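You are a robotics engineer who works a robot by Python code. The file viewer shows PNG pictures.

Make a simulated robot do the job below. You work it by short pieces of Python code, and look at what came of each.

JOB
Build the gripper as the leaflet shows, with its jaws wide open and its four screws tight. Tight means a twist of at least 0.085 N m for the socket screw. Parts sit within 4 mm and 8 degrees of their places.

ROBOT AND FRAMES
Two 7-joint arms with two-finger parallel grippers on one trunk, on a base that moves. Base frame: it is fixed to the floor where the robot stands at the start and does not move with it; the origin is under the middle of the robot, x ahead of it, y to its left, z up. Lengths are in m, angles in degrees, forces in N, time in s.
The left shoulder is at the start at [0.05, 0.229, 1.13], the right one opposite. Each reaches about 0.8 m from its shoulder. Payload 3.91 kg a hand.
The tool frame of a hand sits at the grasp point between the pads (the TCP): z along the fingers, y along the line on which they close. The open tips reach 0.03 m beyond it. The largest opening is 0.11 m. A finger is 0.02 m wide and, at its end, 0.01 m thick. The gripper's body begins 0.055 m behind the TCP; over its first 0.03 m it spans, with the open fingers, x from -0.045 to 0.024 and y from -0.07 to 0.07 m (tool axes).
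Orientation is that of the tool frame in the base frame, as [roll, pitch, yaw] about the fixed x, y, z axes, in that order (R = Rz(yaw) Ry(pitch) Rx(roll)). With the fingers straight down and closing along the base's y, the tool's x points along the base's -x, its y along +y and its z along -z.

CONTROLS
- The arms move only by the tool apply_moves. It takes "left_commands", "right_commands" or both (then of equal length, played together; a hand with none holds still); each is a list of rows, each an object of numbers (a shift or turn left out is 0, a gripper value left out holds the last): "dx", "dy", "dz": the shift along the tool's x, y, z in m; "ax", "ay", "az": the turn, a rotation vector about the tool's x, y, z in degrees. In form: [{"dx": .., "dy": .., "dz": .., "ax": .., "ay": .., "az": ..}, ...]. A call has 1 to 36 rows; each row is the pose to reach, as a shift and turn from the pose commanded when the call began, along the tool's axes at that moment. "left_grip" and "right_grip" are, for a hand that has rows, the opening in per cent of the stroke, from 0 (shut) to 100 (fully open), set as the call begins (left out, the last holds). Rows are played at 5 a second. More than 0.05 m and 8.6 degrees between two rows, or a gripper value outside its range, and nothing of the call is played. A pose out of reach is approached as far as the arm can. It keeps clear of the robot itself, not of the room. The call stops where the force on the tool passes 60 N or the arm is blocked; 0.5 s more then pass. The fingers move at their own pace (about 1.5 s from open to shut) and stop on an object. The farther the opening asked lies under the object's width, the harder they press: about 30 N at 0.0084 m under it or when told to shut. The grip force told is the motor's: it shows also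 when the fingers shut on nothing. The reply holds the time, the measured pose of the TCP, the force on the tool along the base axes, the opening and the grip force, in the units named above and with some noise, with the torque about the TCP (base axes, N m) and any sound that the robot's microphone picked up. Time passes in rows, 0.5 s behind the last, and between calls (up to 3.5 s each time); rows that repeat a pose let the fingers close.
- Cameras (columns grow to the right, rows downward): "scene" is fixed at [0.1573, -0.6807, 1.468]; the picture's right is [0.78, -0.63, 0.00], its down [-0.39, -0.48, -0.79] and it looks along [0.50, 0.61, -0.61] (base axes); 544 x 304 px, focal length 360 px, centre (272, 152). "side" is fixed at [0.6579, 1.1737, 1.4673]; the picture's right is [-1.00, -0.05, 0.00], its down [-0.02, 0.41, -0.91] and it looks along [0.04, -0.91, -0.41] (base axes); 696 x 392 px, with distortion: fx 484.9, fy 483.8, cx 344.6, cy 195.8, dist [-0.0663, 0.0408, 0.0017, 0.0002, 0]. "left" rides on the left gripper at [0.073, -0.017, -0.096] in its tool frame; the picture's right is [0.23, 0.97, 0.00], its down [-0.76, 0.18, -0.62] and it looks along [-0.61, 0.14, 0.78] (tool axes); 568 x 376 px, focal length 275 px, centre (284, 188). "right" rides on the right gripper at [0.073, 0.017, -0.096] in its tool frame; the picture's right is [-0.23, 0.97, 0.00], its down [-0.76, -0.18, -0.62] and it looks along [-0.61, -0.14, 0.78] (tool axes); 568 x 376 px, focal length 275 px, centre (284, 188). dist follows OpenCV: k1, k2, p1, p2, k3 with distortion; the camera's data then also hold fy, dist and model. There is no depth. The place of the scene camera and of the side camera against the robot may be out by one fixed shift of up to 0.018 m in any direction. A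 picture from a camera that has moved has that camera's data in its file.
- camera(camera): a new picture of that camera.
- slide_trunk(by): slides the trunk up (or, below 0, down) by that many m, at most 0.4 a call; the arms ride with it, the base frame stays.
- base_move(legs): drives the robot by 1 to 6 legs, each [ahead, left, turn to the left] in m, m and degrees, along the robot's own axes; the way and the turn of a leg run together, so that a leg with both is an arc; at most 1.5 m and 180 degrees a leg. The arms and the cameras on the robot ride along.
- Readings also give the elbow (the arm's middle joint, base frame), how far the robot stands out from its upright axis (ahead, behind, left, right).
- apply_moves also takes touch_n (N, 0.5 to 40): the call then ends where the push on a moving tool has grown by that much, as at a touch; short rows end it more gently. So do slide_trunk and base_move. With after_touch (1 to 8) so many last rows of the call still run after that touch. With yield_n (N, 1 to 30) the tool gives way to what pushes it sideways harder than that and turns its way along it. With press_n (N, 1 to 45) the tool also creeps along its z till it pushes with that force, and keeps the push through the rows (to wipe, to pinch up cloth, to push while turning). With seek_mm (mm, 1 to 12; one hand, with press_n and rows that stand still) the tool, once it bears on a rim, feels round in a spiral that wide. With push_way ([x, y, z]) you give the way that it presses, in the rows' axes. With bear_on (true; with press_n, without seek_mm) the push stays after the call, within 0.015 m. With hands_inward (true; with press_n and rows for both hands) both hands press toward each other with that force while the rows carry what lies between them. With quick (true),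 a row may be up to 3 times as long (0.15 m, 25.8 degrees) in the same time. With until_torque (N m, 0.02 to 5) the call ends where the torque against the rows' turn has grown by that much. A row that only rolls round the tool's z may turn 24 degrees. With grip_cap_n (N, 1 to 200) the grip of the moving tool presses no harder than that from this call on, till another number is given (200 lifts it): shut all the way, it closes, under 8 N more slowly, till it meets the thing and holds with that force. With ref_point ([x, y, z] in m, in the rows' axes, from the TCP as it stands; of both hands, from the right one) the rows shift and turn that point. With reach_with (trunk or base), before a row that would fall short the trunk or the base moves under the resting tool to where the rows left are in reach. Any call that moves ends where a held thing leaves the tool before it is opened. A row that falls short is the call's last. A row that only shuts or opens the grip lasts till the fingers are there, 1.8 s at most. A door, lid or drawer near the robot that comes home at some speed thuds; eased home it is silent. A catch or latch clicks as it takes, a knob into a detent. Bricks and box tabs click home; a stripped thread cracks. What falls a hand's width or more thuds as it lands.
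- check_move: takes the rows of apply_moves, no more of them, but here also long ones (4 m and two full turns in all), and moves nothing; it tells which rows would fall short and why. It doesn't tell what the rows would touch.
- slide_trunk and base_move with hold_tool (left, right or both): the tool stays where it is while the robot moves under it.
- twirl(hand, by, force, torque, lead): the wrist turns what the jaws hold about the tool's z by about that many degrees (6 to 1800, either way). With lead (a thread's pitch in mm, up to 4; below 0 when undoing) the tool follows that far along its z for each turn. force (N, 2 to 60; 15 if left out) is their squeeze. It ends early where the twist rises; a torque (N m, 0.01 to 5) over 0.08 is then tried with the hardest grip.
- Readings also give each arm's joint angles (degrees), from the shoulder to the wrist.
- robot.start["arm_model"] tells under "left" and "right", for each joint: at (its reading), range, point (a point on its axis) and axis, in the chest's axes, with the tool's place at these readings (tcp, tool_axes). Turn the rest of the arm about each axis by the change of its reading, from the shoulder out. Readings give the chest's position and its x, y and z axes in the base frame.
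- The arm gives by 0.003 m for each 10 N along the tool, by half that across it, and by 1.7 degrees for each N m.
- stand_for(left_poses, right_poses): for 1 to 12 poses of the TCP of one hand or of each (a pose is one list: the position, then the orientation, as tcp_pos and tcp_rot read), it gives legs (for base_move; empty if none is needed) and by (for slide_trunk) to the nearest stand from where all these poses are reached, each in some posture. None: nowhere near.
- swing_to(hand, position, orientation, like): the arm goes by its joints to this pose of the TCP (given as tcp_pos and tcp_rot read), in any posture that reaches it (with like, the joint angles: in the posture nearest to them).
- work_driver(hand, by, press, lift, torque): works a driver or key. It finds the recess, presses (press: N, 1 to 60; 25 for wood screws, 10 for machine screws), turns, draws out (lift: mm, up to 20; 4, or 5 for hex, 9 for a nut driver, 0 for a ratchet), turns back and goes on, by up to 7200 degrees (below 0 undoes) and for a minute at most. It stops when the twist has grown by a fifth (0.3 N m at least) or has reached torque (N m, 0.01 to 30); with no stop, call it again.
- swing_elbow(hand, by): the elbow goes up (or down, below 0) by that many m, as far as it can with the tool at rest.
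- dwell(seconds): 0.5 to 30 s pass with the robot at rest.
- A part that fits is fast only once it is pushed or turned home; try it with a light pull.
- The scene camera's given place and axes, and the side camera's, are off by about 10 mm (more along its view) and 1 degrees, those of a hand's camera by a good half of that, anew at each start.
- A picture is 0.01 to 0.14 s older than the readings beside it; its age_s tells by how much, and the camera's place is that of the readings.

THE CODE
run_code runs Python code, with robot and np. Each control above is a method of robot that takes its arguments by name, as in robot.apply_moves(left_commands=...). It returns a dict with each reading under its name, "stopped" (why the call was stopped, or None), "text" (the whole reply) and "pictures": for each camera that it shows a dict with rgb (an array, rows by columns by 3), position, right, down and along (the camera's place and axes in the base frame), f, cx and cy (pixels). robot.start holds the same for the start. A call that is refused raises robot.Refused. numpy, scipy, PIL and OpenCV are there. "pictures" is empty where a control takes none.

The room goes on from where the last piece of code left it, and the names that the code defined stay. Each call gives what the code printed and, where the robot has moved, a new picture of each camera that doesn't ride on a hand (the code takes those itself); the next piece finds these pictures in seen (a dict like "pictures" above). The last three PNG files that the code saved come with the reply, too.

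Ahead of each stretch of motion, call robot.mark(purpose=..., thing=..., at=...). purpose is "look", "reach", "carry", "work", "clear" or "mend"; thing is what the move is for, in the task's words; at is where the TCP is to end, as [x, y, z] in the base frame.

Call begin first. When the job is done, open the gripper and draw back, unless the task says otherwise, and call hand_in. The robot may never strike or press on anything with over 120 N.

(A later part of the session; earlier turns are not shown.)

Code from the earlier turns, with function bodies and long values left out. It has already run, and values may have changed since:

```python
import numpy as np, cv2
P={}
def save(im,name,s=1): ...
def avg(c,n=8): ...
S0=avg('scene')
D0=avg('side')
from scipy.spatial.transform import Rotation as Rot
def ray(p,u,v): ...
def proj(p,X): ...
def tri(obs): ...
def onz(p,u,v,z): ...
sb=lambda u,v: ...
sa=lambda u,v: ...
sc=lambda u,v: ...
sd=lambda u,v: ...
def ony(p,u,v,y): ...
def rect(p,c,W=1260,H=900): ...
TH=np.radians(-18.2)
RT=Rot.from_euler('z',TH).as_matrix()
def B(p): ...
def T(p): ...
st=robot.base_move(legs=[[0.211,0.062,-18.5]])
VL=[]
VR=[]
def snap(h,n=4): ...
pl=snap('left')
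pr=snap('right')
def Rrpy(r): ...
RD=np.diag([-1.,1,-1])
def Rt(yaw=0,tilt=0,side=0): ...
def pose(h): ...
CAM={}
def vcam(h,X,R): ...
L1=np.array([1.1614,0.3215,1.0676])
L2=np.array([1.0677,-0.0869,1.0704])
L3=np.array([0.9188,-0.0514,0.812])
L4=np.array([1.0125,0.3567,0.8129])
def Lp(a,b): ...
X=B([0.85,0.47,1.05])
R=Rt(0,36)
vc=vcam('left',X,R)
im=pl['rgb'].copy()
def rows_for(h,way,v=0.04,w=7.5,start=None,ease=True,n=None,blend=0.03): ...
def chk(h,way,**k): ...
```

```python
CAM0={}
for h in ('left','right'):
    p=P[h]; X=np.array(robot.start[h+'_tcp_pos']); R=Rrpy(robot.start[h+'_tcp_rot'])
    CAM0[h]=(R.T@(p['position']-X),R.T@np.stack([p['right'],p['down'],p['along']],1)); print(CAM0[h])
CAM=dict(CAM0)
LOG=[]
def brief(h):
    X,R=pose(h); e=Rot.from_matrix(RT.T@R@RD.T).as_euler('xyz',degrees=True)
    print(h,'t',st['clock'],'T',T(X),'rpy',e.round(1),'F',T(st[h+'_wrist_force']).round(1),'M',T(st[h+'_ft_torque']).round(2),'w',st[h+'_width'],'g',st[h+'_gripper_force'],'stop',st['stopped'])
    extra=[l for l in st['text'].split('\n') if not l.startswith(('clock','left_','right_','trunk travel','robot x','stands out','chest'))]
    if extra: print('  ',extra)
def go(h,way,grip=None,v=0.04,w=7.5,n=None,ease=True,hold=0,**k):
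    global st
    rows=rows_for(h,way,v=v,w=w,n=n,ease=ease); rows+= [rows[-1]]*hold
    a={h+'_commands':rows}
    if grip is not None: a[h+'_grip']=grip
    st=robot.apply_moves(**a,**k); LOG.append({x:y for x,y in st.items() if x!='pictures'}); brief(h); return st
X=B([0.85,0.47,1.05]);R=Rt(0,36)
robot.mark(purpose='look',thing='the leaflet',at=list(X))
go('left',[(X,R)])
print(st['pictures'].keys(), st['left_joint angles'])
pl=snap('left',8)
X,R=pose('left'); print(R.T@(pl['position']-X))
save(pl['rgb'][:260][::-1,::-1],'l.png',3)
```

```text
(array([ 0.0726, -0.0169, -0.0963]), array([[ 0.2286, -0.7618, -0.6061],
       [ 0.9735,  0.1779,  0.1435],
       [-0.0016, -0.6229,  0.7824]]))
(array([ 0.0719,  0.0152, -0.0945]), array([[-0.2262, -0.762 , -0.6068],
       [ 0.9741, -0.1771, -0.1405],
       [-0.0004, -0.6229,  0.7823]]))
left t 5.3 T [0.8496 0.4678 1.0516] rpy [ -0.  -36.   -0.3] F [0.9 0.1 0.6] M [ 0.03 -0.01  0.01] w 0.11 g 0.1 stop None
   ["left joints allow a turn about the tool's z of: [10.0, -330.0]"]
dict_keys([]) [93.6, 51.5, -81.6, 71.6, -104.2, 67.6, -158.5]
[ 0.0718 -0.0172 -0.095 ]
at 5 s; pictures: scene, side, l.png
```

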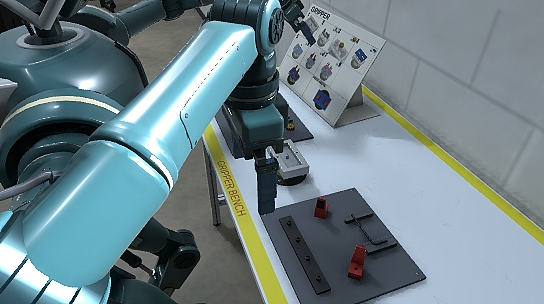

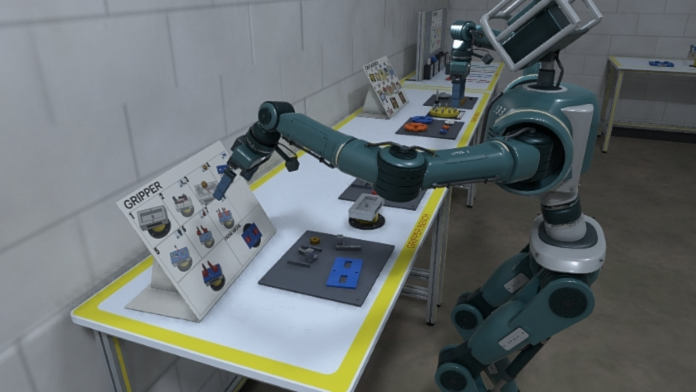

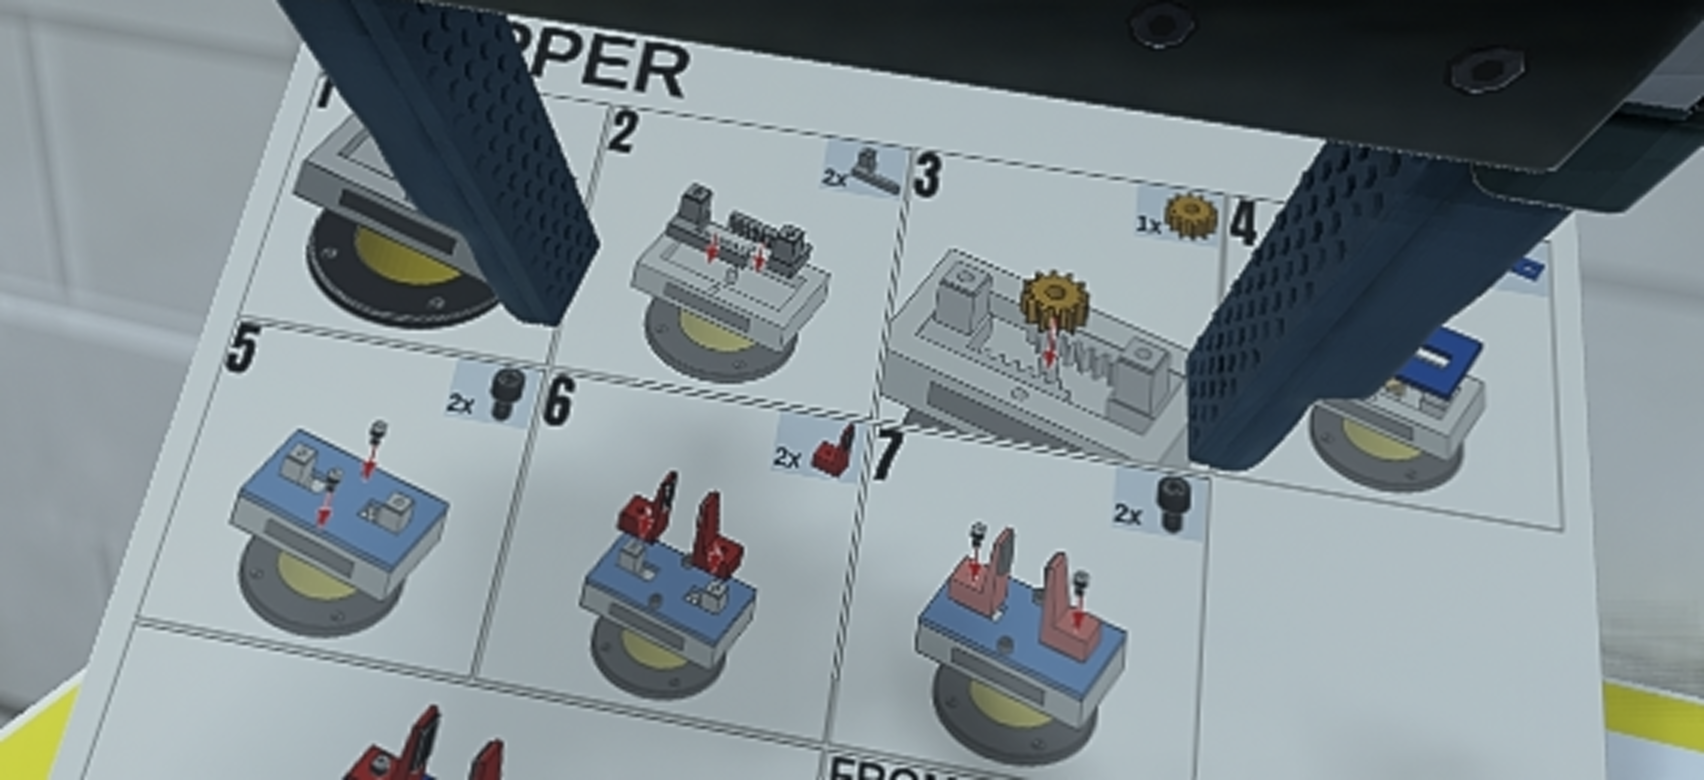

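```python
im=pl['rgb'][:260][::-1,::-1]
save(im[35:160,200:410],'a.png',8)
save(im[110:260,40:410],'b.png',5)
```

```text
at 5 s; pictures: a.png, b.png
```

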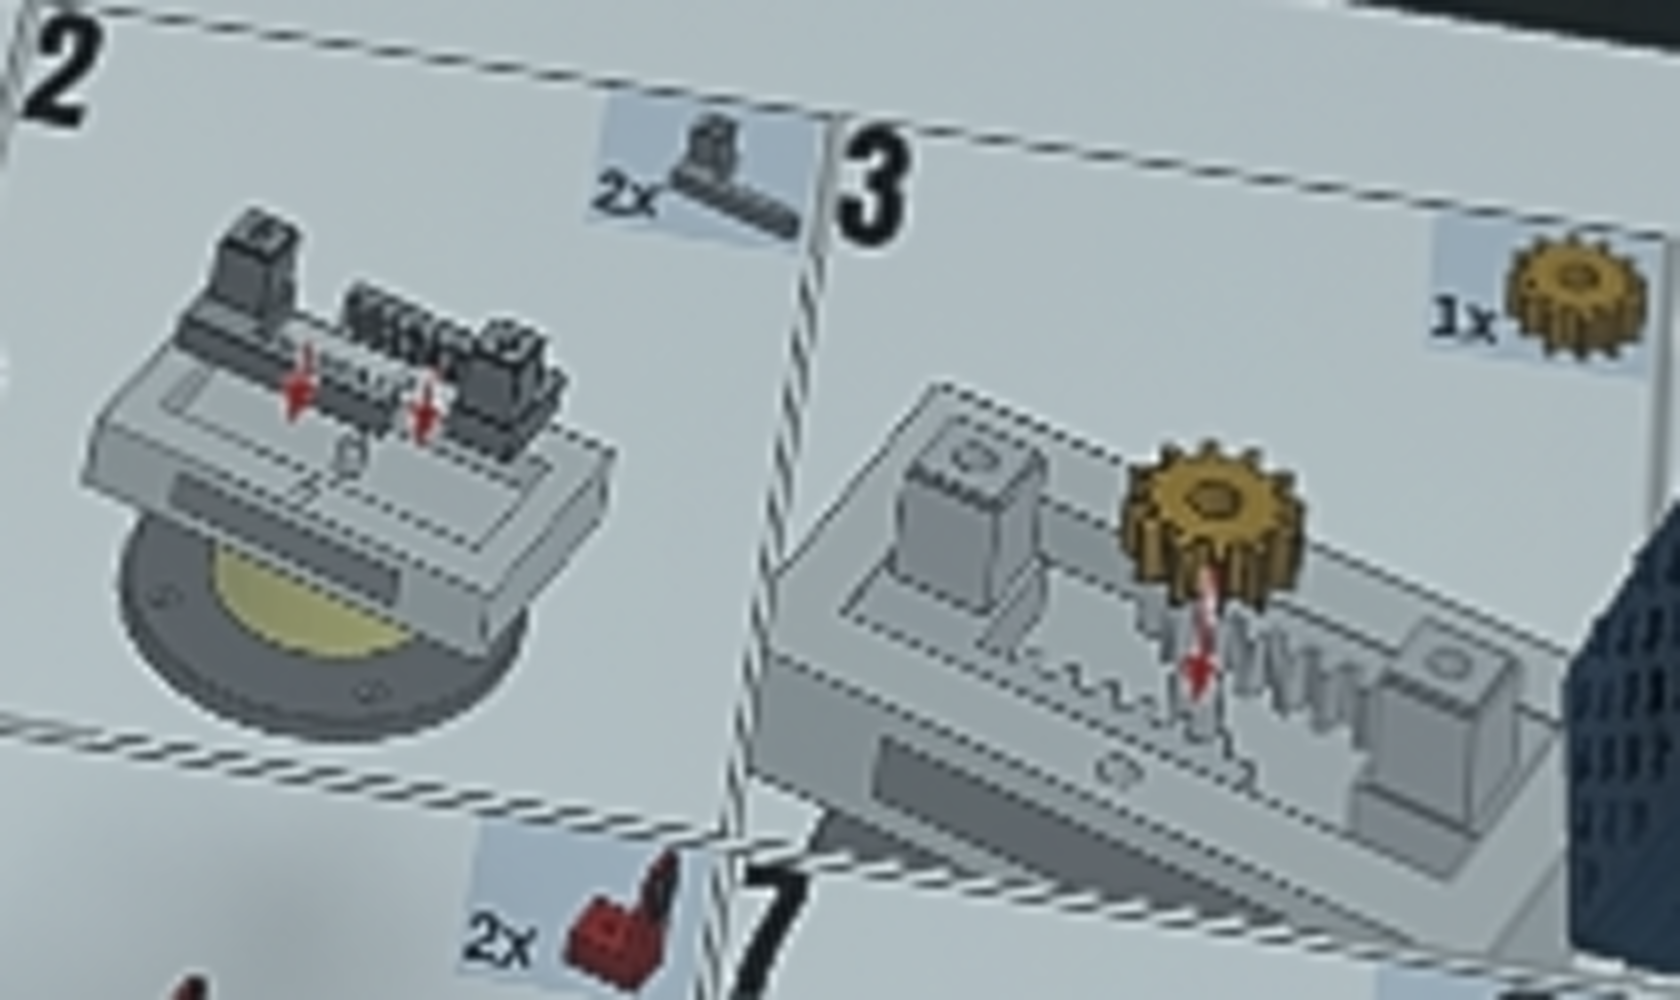

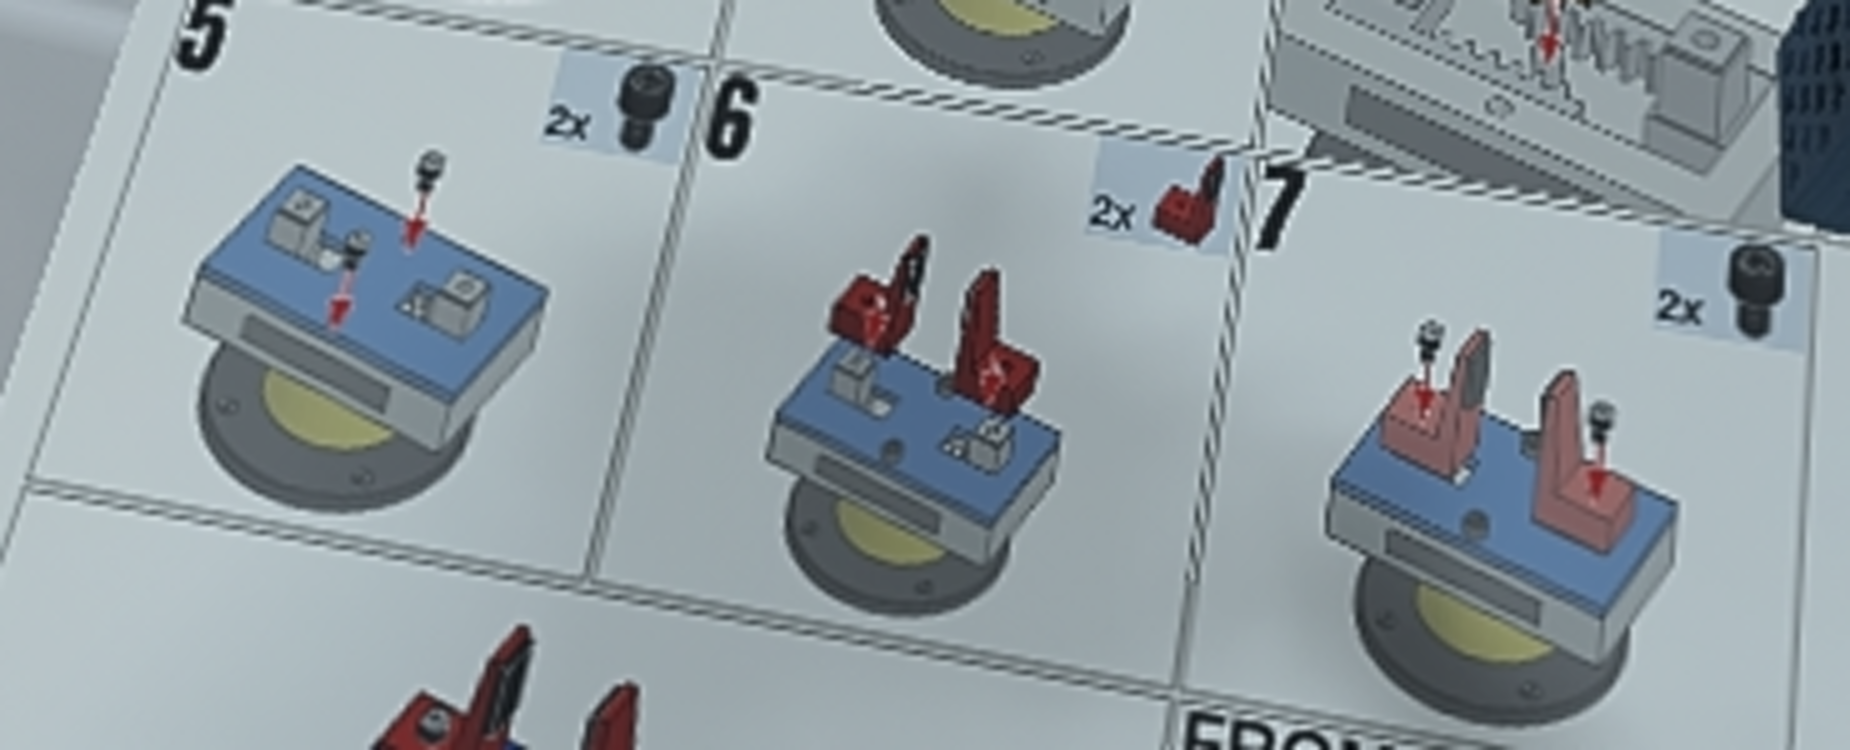

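```python
X=B([0.665,0.295,0.975]);R=Rt(0)
robot.mark(purpose='reach',thing='the first rack',at=list(B([0.678,0.27,0.865])))
go('left',[(X,R)])
print(st['left_joint angles'])
pl=snap('left',8)
X,R=pose('left'); print(R.T@(pl['position']-X))
save(pl['rgb'][:260],'l.png',3)
```

```text
left t 7.3 T [0.6675 0.2948 0.9734] rpy [ 0.2 -0.5  0.2] F [ 0.2 -0.  -0.1] M [-0.06  0.01  0.06] w 0.11 g 0.0 stop None
   ["left joints allow a turn about the tool's z of: [40.0, -300.0]"]
[91.7, 45.8, -87.3, 100.6, -88.5, 93.6, -124.6]
[ 0.0737 -0.0156 -0.0946]
at 7 s; pictures: scene, side, l.png
```

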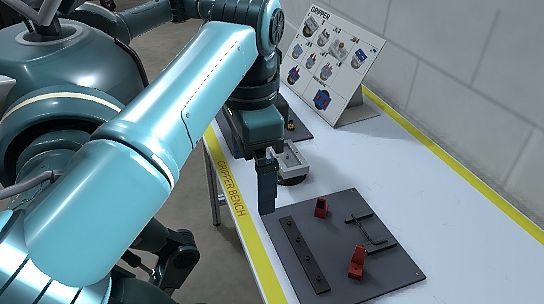

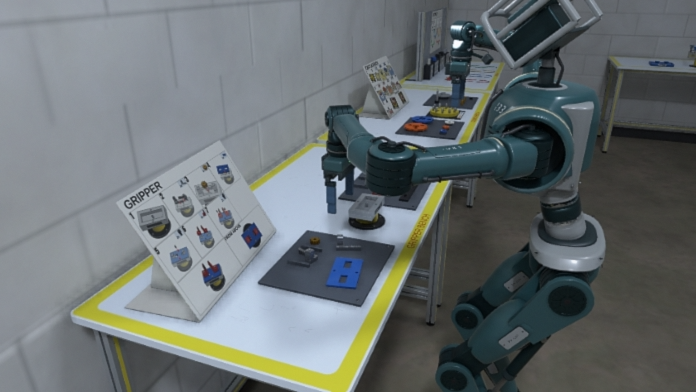

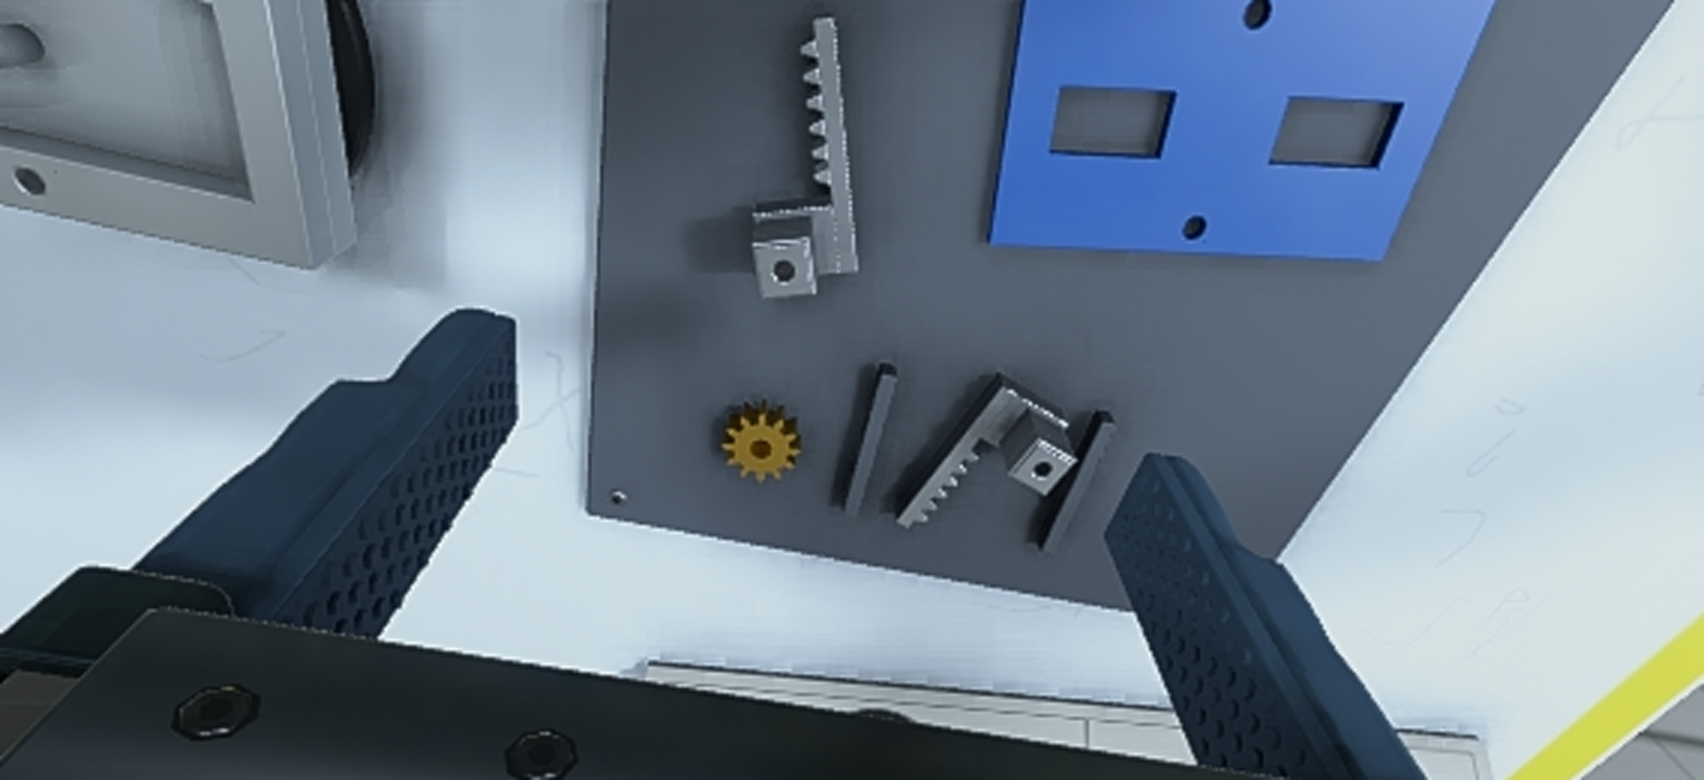

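```python
CAM['left']=(np.array([0.073,-0.017,-0.096]),CAM0['left'][1]); CAM['right']=(np.array([0.073,0.017,-0.096]),CAM0['right'][1])
def nomC(h):
    s=1 if h=='left' else -1
    return None
def tcp_from_cam(h,p):
    C=np.stack([p['right'],p['down'],p['along']],1); t,Cn=CAM[h]
    U,_,Vt=np.linalg.svd(C@Cn.T); R=U@Vt
    return p['position']-R@t,R
for p in [P['left']]+VL:
    X,R=tcp_from_cam('left',p); print(T(X),Rot.from_matrix(RT.T@R@RD.T).as_euler('xyz',degrees=True).round(2), T(p['tcp']) if 'tcp' in p else '')
def crop(p,u0,v0,w,h,s,gain=1,gam=1):
    "enlarged crop; true px = u0+(x+.5)/s (pixel i spans i..i+1)"
    im=p['rgb'][v0:v0+h,u0:u0+w].astype(np.float32)/255
    im=np.clip(im*gain,0,1)**gam
    im=cv2.resize((im*255).astype(np.uint8),None,fx=s,fy=s,interpolation=cv2.INTER_CUBIC)
    for u in range((u0+9)//10*10,u0+w,10):
        x=int((u-u0)*s); cv2.line(im,(x,0),(x,8),(255,0,0),1); 
        if u%20==0: cv2.putText(im,str(u),(x+2,20),0,.4,(255,0,0),1)
    for v in range((v0+9)//10*10,v0+h,10):
        y=int((v-v0)*s); cv2.line(im,(0,y),(8,y),(255,0,0),1)
        if v%20==0: cv2.putText(im,str(v),(10,y+4),0,.4,(255,0,0),1)
    return im
save(crop(VL[0],210,50,250,170,6),'a.png'); save(crop(VL[2],190,0,240,190,6),'b.png')
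```

```text
[0.3357 0.1079 1.0883] [-0.1 -0.2 18.2] 
[0.5491 0.0869 1.0861] [-0.06 -0.1  -0.42] [0.5473 0.089  1.0875]
[0.8512 0.4677 1.0516] [  0.02 -36.04  -0.23] [0.8496 0.4678 1.0516]
[0.6666 0.2961 0.9718] [ 0.18 -0.36  0.12] [0.6675 0.2948 0.9734]
at 7 s; pictures: a.png, b.png
```

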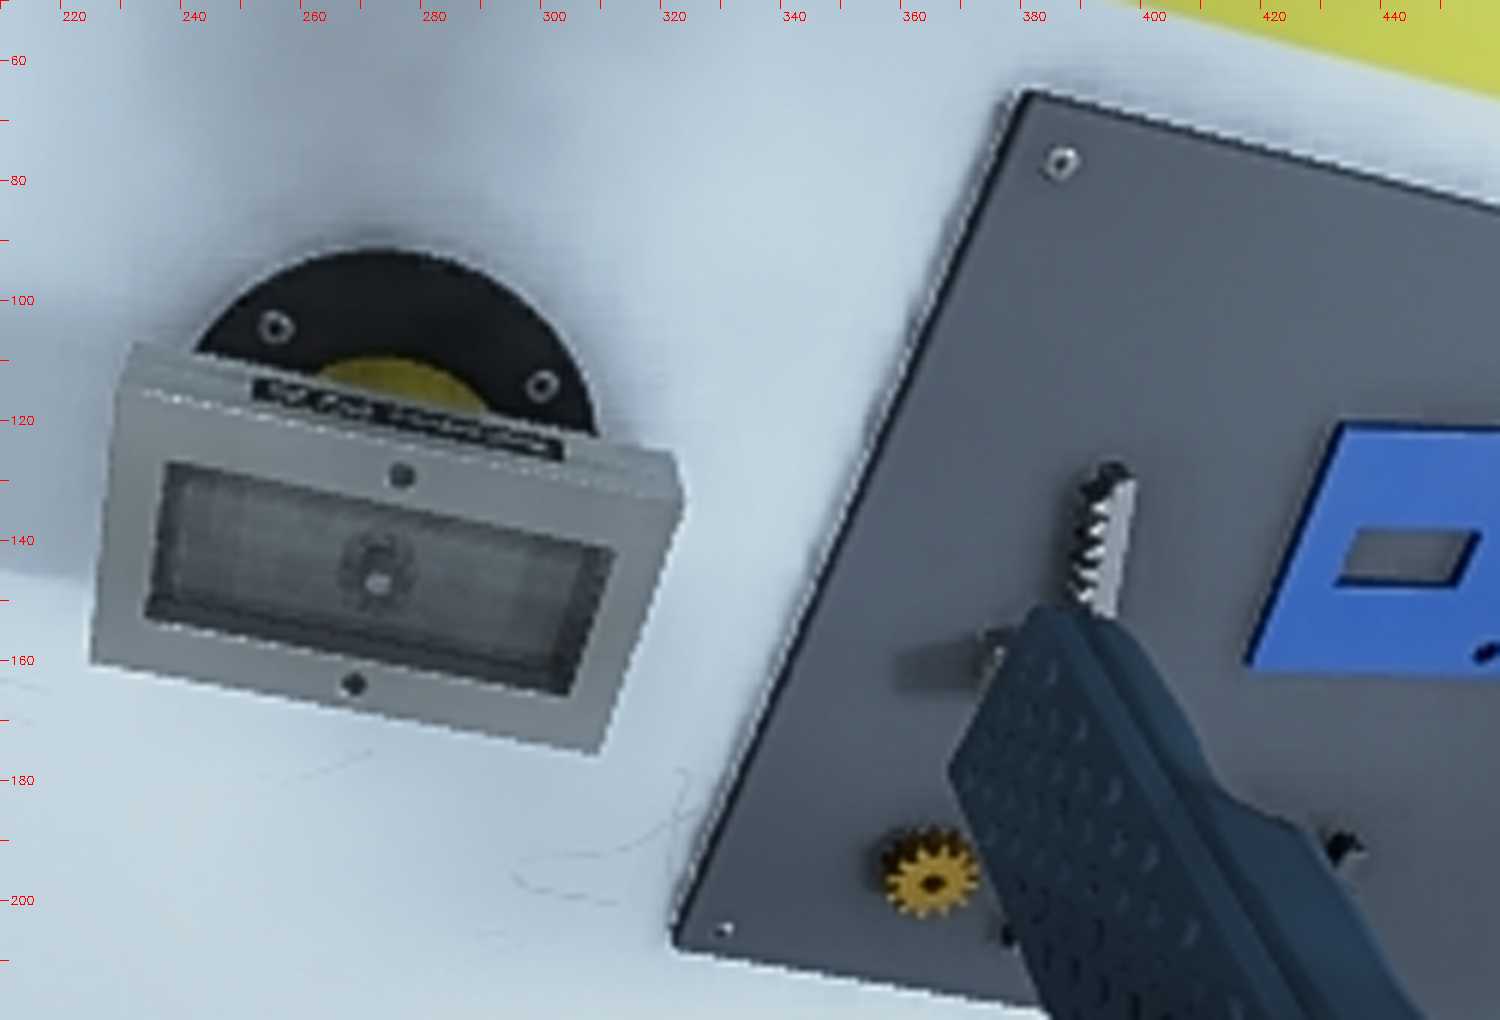

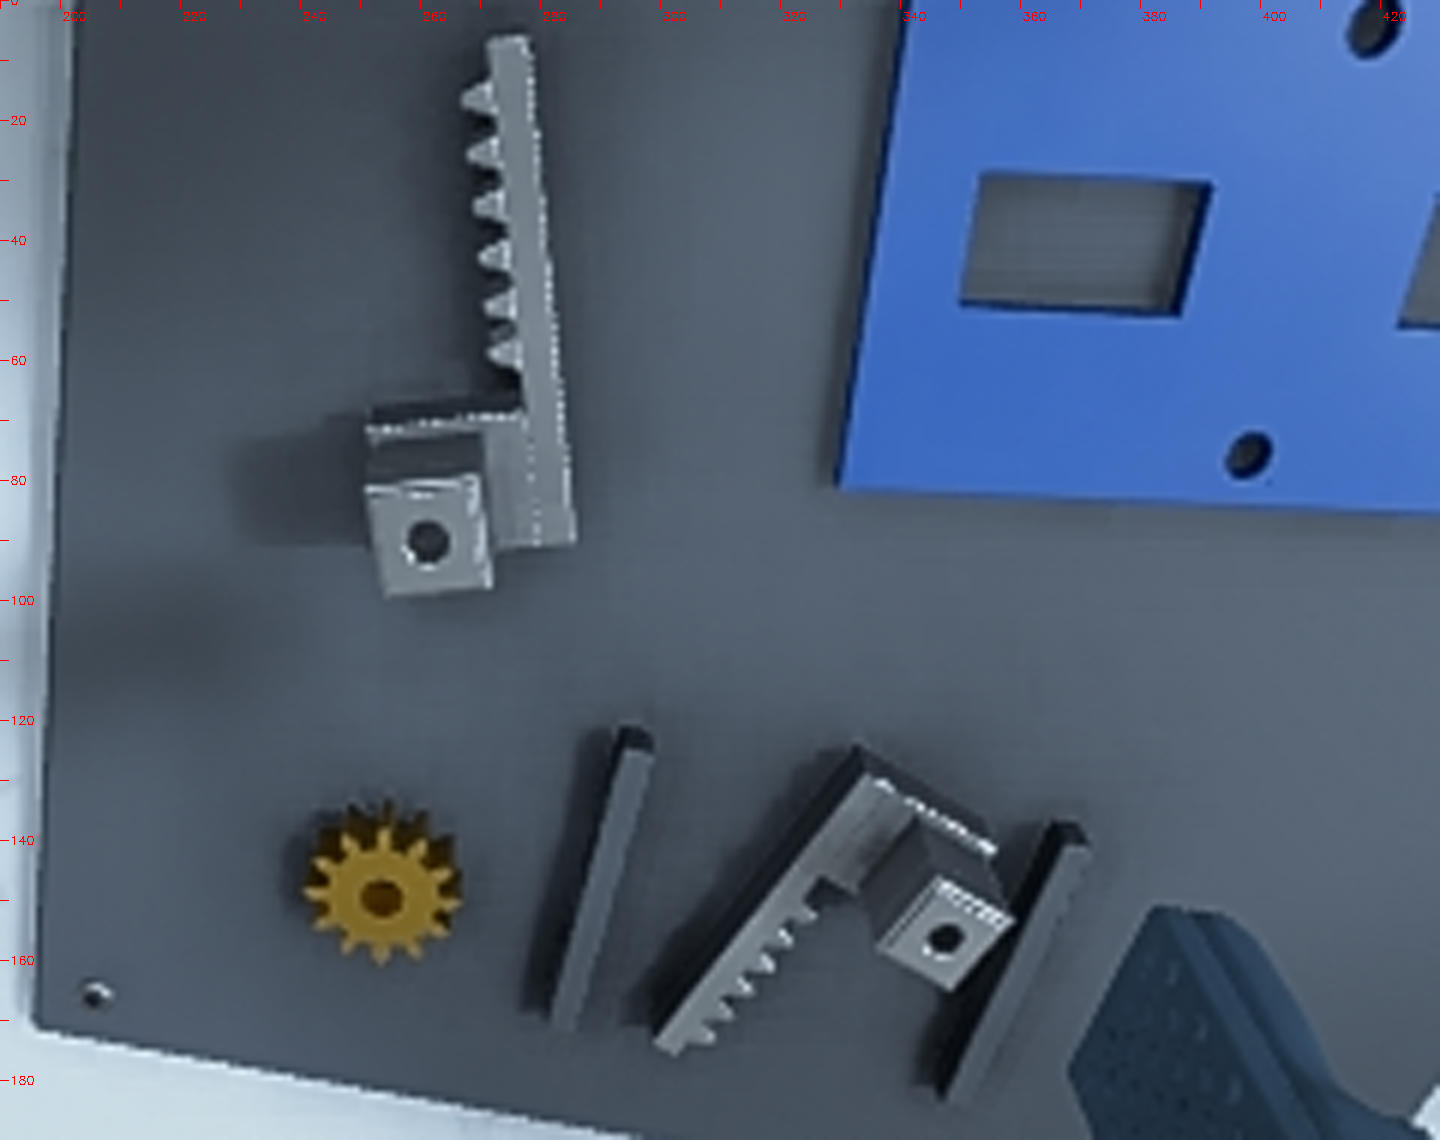

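```python
a=crop(VL[1],80,90,110,130,7,gain=1.8,gam=.8); b=crop(VL[1],360,140,110,130,7,gain=1.8,gam=.8)
save(np.hstack([a,b]),'a.png')
save(np.hstack([crop(VL[2],0,0,130,100,6),crop(VL[2],380,0,130,100,6)]),'b.png')
save(np.vstack([crop(P['left'],140,165,260,90,6),crop(VL[0],308,90,260,90,6)]),'c.png')
vc=vcam('left',np.zeros(3),np.eye(3))
for x in (-.01,.01):
    for y in (-.055,.055):
        print(x,y,proj(vc,[[x,y,.03],[x,y,0]]))
```

```text
-0.01 -0.055 [[176.1915 145.7484]
 [155.2078 180.364 ]]
-0.01 0.055 [[372.0421 183.7764]
 [387.3627 220.9431]]
0.01 -0.055 [[175.8251 109.9057]
 [152.403  140.6109]]
0.01 0.055 [[387.8546 154.913 ]
 [407.6797 190.2438]]
at 7 s; pictures: a.png, b.png, c.png
```

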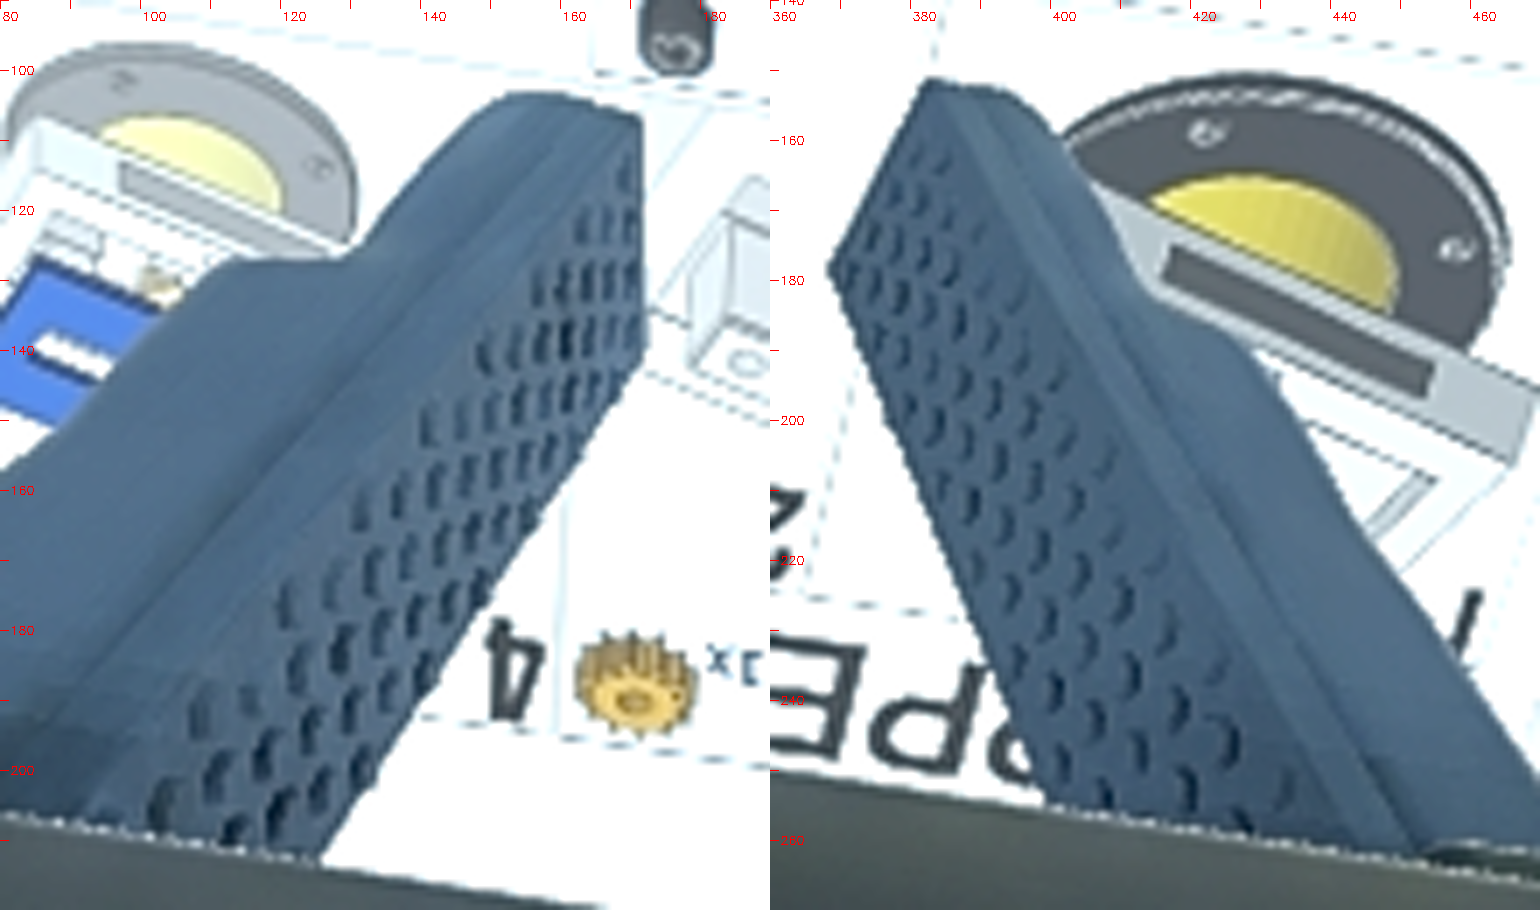

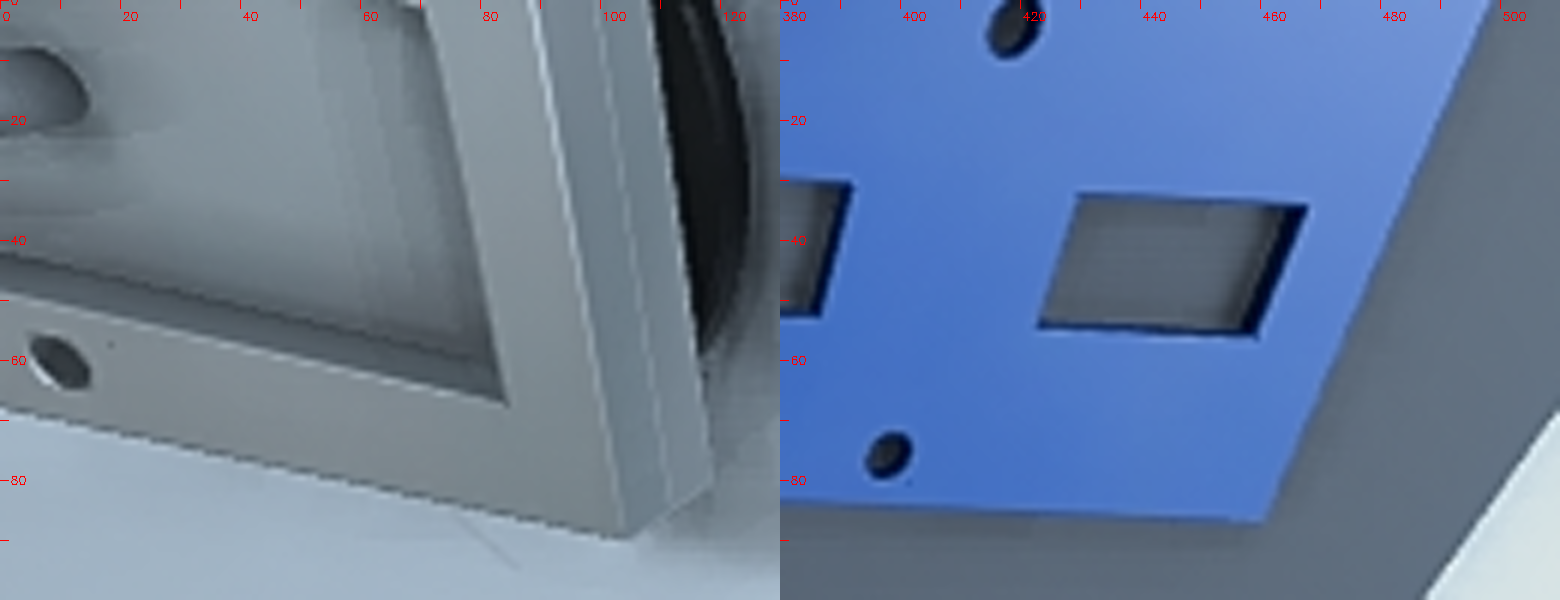

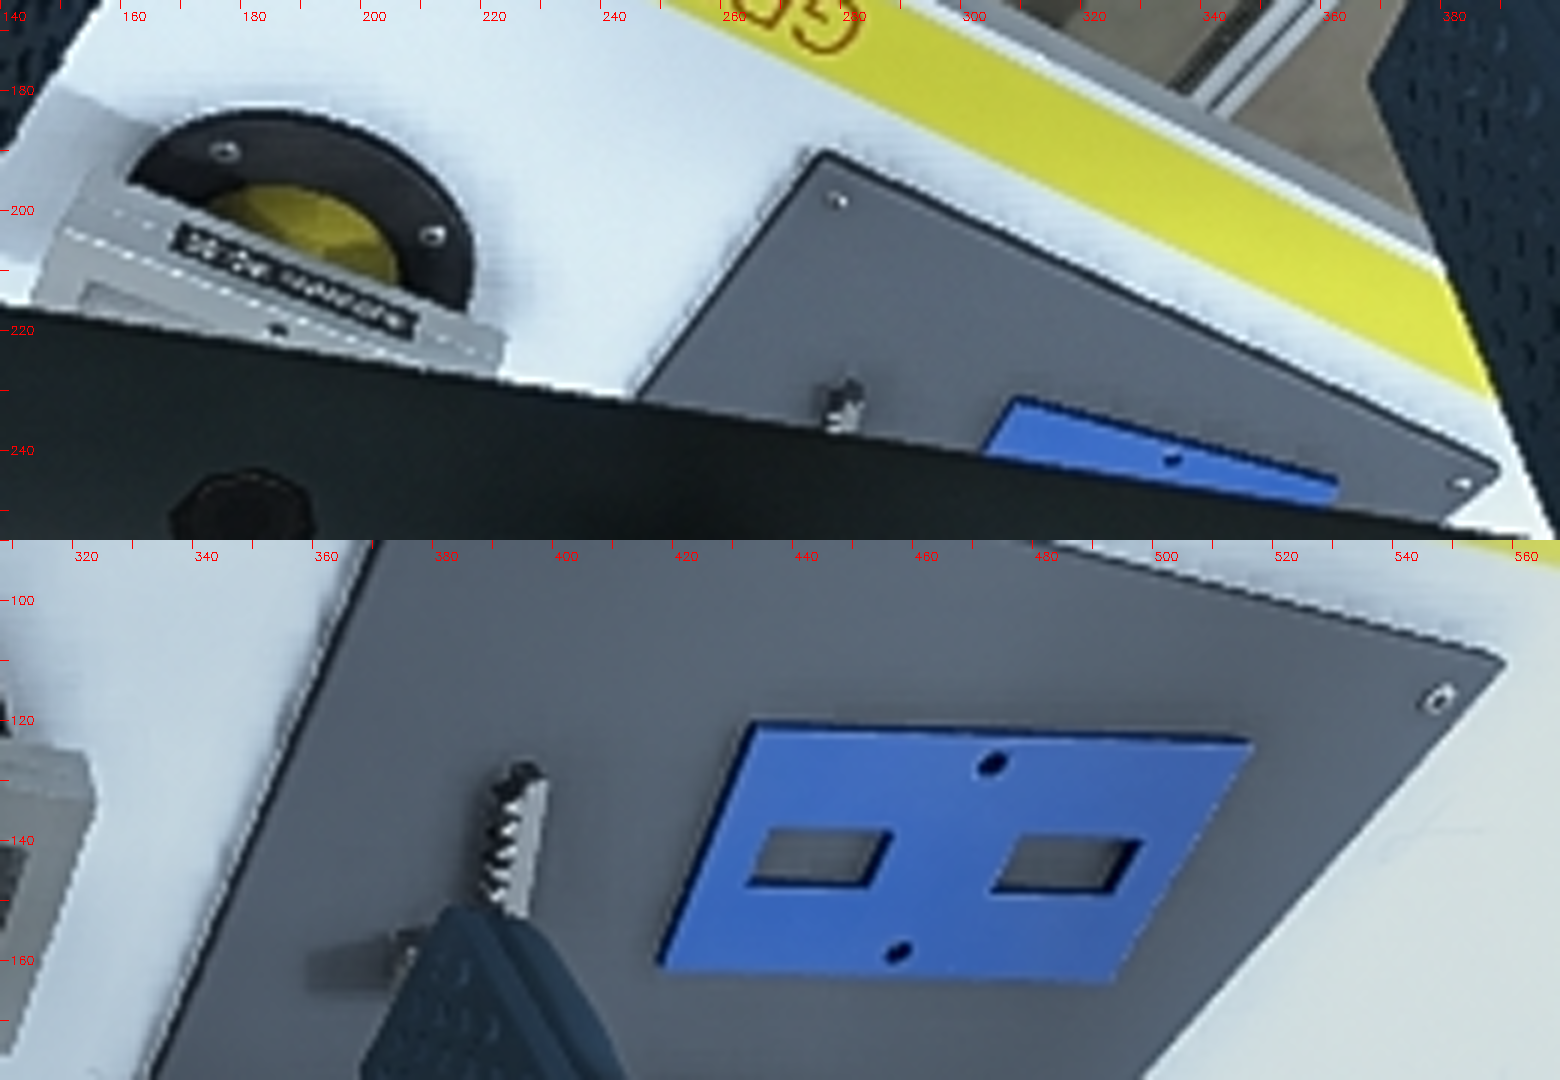

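```python
from scipy.optimize import least_squares
VIEWS={'L0':('left',P['left']),'L1':('left',VL[0]),'L2':('left',VL[1]),'L3':('left',VL[2]),'R0':('right',P['right']),'R1':('right',VR[0]),'S':('scene',S0),'D':('side',D0)}
OBS=[]
def ob(view,u0,v0,s,d,sig=.4,ox=0,oy=0):
    for k,(x,y) in d.items(): OBS.append((view,k,u0+(x-ox)/s,v0+(y-oy)/s,sig))
ob('L1',210,50,6,dict(hn=(401,475),hf=(354,684),pin=(378,582),pnr=(166,462),pnl=(617,549),pfl=(569,697),pfr=(144,616),onr=(118,391),onl=(686,502),ofl=(599,755),ofr=(90,660),
   mnr=(1061,162),mfr=(722,931),gear=(933,883),cfr=(1253,668),cnr=(1346,430),chf=(1488,653),b1=(275,327),b2=(541,385)))
ob('L1',308,90,6,dict(chn=(992,764),cfl=(1113,983),cnl=(1254,744),mnl=(1439,699),s1nl=(894,831),s1fr=(746,888),s2nl=(1143,839),s2fr=(991,894)),oy=540)
ob('L3',190,0,6,dict(gear=(382,898),mfr=(94,996),cfr=(840,489),chf=(1249,455),chn=(1374,27),rA=(427,542),rB=(946,939),s1nl=(1214,182),s1fr=(959,307)))
ob('L3',0,0,6,dict(hf=(60,363),pfl=(509,406),ofl=(624,541)))
ob('L3',380,0,6,dict(cfl=(1263,521),s2nl=(1309,205),s2fr=(1036,329)),ox=780)
ob('L0',140,165,6,dict(b1=(224,151),b2=(432,236),hn=(279,329),mnr=(836,200),mnl=(1463,484),chn=(1173,460)))
ob('S',200,85,8,dict(mnl=(116,188),mnr=(276,524),mfr=(868,405),gear=(724,328),rA=(555,320),rB=(577,180),hn=(621,576),hf=(775,540),chn=(265,275),chf=(382,243),ofl=(722,432),onl=(535,472),ofr=(875,648),onr=(668,698),b1=(632,764),b2=(565,645)),sig=.5)
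ob('D',100,130,4,dict(gear=(859,438),rA=(960,424),rB=(840,483),chn=(1027,570),chf=(937,563),mnl=(1032,683),cnl=(1025,627),cfl=(908,618),cfr=(945,508),cnr=(1052,516)),sig=.7)
TIPS={'left':[((.01,-.055),(171.7,106.7)),((-.01,-.055),(172.4,141.4)),((.01,.055),(382.7,151.1)),((-.01,.055),(368.1,178.3))],'right':[]}
CAL={c:np.zeros(6) for c in ('left','right','scene','side')}
def corr(c,p,e=None,d=None):
    "camera with mount correction e (in camera axes) and per-view correction d"
    e=CAL[c] if e is None else e
    C=np.stack([p['right'],p['down'],p['along']],1); U,_,Vt=np.linalg.svd(C); C=U@Vt
    q=dict(p); pos=p['position']+C@e[:3]; C=C@Rot.from_rotvec(e[3:]).as_matrix()
    if d is not None: pos=pos+d[:3]; C=Rot.from_rotvec(d[3:]).as_matrix()@C
    q.update(position=pos,right=C[:,0],down=C[:,1],along=C[:,2]); return q
PTS={};DV={}
def BA(sp=0.0005,sr=0.06,show=True):
    names=sorted({o[1] for o in OBS if sum(x[1]==o[1] for x in OBS)>1}); obs=[o for o in OBS if o[1] in names]
    vs=sorted({o[0] for o in obs}); cams=list(CAL)
    x0=np.r_[np.concatenate([CAL[c] for c in cams]),np.zeros(6*len(vs)),np.concatenate([tri([(corr(*VIEWS[o[0]]),o[2],o[3]) for o in obs if o[1]==n])[0] for n in names]),0,0]
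    byv={v:[o for o in obs if o[0]==v] for v in vs}
    def f(x):
        E={c:x[6*i:6*i+6] for i,c in enumerate(cams)}; D=x[24:24+6*len(vs)].reshape(-1,6); Pp=x[24+6*len(vs):-2].reshape(-1,3); r=[]
        for v,d in zip(vs,D):
            c,p=VIEWS[v]; q=corr(c,p,E[c],d); o=byv[v]
            r.append(((proj(q,Pp[[names.index(k[1]) for k in o]])-np.array([k[2:4] for k in o]))/np.array([[k[4]] for k in o])).ravel())
        for v,d in zip(vs,D):
            k=3 if v in('L0','R0') else 1
            r+=[d[:3]/sp/k,d[3:]/np.radians(sr)/k]
        for c in cams:
            r+=[E[c][:3]/(.004 if c in TIPS else .012),E[c][3:]/np.radians(.6 if c in TIPS else 1)]
        for c in TIPS:
            q=corr(c,vcam(c,np.zeros(3),np.eye(3)),E[c])
            for (a,b),uv in TIPS[c]: r.append((proj(q,[a+np.sign(a)*x[-2],b,.03+x[-1]])[0]-uv)/.7)
        r.append(x[-2:]/[.001,.001])
        return np.concatenate(r)
    s=least_squares(f,x0,x_scale=1e-3,loss='soft_l1',f_scale=2); x=s.x
    for i,c in enumerate(cams): CAL[c]=x[6*i:6*i+6]
    DV.update(zip(vs,x[24:24+6*len(vs)].reshape(-1,6))); PTS.update(zip(names,x[24+6*len(vs):-2].reshape(-1,3)))
    sd_=np.sqrt(np.diag(np.linalg.inv(s.jac.T@s.jac)))
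    if show:
        print('cost',2*s.cost,len(s.fun)-len(x),'tip',x[-2:])
        for i,c in enumerate(cams): print(c,(CAL[c][:3]*1e3).round(1),np.degrees(CAL[c][3:]).round(2),'+-',(sd_[6*i:6*i+3]*1e3).round(1),np.degrees(sd_[6*i+3:6*i+6]).round(2))
        print({v:((DV[v][:3]*1e3).round(1).tolist()) for v in vs})
        k=0
        for v in vs:
            for o in byv[v]:
                if np.hypot(*s.fun[k:k+2])>2.5: print('res',o[:2],(s.fun[k:k+2]*o[4]).round(1))
                k+=2
    return names
def view(v): return corr(*VIEWS[v],d=DV.get(v))
for n in BA(): print(n,T(PTS[n]))
```

```text
cost 32.16329998162976 73 tip [-0.0005  0.    ]
left [ 0.3  3.6 -0.6] [0.52 0.64 0.32] +- [0.6 0.9 0.9] [0.23 0.2  0.18]
right [-0. -0.  0.] [ 0. -0.  0.] +- [4. 4. 4.] [0.6 0.6 0.6]
scene [ 1.2 16.1 25.2] [ 0.51 -0.58 -0.5 ] +- [5.4 7.2 7. ] [0.39 0.31 0.41]
side [-3.9  1.6 -6.1] [-0.48 -0.13  0.63] +- [9.2 9.8 9.5] [0.44 0.4  0.7 ]
{'D': [0.0, 0.0, 0.0], 'L0': [-0.1, -1.0, 0.1], 'L1': [-0.2, 0.3, 0.1], 'L3': [0.2, -0.2, -0.0], 'S': [0.0, 0.0, -0.0]}
b1 [0.6291 0.0705 0.8044]
b2 [0.6292 0.1356 0.8044]
cfl [0.6399 0.4647 0.8107]
cfr [0.6636 0.3437 0.8093]
chf [0.6446 0.4033 0.8091]
chn [0.5908 0.3926 0.8094]
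cnl [0.5712 0.4511 0.811 ]
cnr [0.5953 0.33   0.8096]
gear [0.7489 0.2867 0.8138]
hf [0.6904 0.1033 0.8555]
hn [0.6353 0.103  0.8561]
mfr [0.7896 0.2366 0.8022]
mnl [0.5523 0.493  0.8051]
mnr [0.5531 0.2352 0.8047]
ofl [0.6972 0.1655 0.8566]
ofr [0.698  0.0416 0.8549]
onl [0.6271 0.1645 0.8579]
onr [0.629  0.0411 0.8564]
pfl [0.6835 0.1539 0.8553]
rA [0.6769 0.2827 0.8365]
rB [0.7216 0.3784 0.8368]
s1fr [0.6354 0.3518 0.8093]
s1nl [0.6124 0.3807 0.8085]
s2fr [0.6232 0.4153 0.8099]
s2nl [0.6    0.444  0.8099]
at 7 s; pictures: none, as the robot has not moved
```

```python
def ortho(p,c,z,half=(.04,.04),res=1e-4,yaw=0,gain=1,gam=1,grid=.005,marks=()):
    "top view as the robot sees it: up = +u, left = +v; c=(u,v) in table frame"
    H=int(2*half[0]/res);W=int(2*half[1]/res)
    a=-(np.arange(H)+.5-H/2)*res; b=-(np.arange(W)+.5-W/2)*res
    A,Bb=np.meshgrid(a,b,indexing='ij'); cy,sy=np.cos(np.radians(yaw)),np.sin(np.radians(yaw))
    X=np.stack([c[0]+cy*A-sy*Bb,c[1]+sy*A+cy*Bb,np.full_like(A,z)],-1).reshape(-1,3)@RT.T
    q=(proj(p,X)-.5).reshape(H,W,2).astype(np.float32)
    im=cv2.remap(p['rgb'],q[...,0],q[...,1],cv2.INTER_CUBIC).astype(np.float32)/255
    im=(np.clip(im*gain,0,1)**gam*255).astype(np.uint8)
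    if grid:
        for k in range(-40,41):
            y=int(H/2-k*grid/res); x=int(W/2-k*grid/res)
            if 0<=y<H: cv2.line(im,(0,y),(10,y),(255,0,0),1); cv2.putText(im,str(int(round(k*grid*1e3))),(12,y+4),0,.4,(255,0,0),1)
            if 0<=x<W: cv2.line(im,(x,0),(x,10),(255,0,0),1); cv2.putText(im,str(int(round(k*grid*1e3))),(x-6,22),0,.4,(255,0,0),1)
        cv2.drawMarker(im,(W//2,H//2),(255,0,0),cv2.MARKER_CROSS,14,1)
    for m in marks:
        d=np.array(m[:2])-c[:2]; aa=cy*d[0]+sy*d[1]; bb=-sy*d[0]+cy*d[1]
        cv2.drawMarker(im,(int(W/2-bb/res),int(H/2-aa/res)),(0,255,0),cv2.MARKER_CROSS,14,1)
    return im
v3=view('L3')
for n,uv in dict(tipback=(528,36),tipin=(487,37),heelback=(577,542),footin=(366,431),footcorner=(524,417),t1=(462,100),t6=(486,355)).items():
    print(n,T(onz(v3,190+uv[0]/6,uv[1]/6,0.814)))
for n,uv in dict(a=(364,487),b=(481,477),c=(493,588),d=(385,598)).items(): print(n,T(onz(v3,190+uv[0]/6,uv[1]/6,0.8365)))
for n,uv in dict(Btip=(654,1040),Bheel=(869,777),Bfoot=(998,853)).items(): print(n,T(onz(v3,190+uv[0]/6,uv[1]/6,0.814)))
for n in ('pnr','pnl','pfl','pfr','pin'):
    o=[o for o in OBS if o[0]=='L1' and o[1]==n][0]; print(n,T(onz(view('L1'),o[2],o[3],0.856)))
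save(np.hstack([ortho(v3,(0.6769,0.2827),0.814,(.065,.03),yaw=14),ortho(v3,(0.6769,0.2827),0.8365,(.065,.03),yaw=14)]),'a.png')
save(ortho(view('L1'),(0.663,0.103),0.856,(.045,.07)),'b.png')
```

```text
tipback [0.6174 0.2837 0.814 ]
tipin [0.6187 0.2786 0.814 ]
heelback [0.6794 0.3055 0.814 ]
footin [0.6707 0.2712 0.814 ]
footcorner [0.6634 0.2935 0.814 ]
t1 [0.6263 0.2768 0.814 ]
t6 [0.6563 0.2863 0.814 ]
a [0.6714 0.2728 0.8365]
b [0.6664 0.2882 0.8365]
c [0.6812 0.2931 0.8365]
d [0.6861 0.2783 0.8365]
Btip [0.7676 0.3422 0.814 ]
Bheel [0.7067 0.3633 0.814 ]
Bfoot [0.7154 0.3904 0.814 ]
pnr [0.6432 0.0528 0.856 ]
pnl [0.6423 0.1536 0.856 ]
pfl [0.6828 0.1538 0.856 ]
pfr [0.6824 0.0526 0.856 ]
pin [0.6621 0.1031 0.856 ]
at 7 s; pictures: a.png, b.png
```

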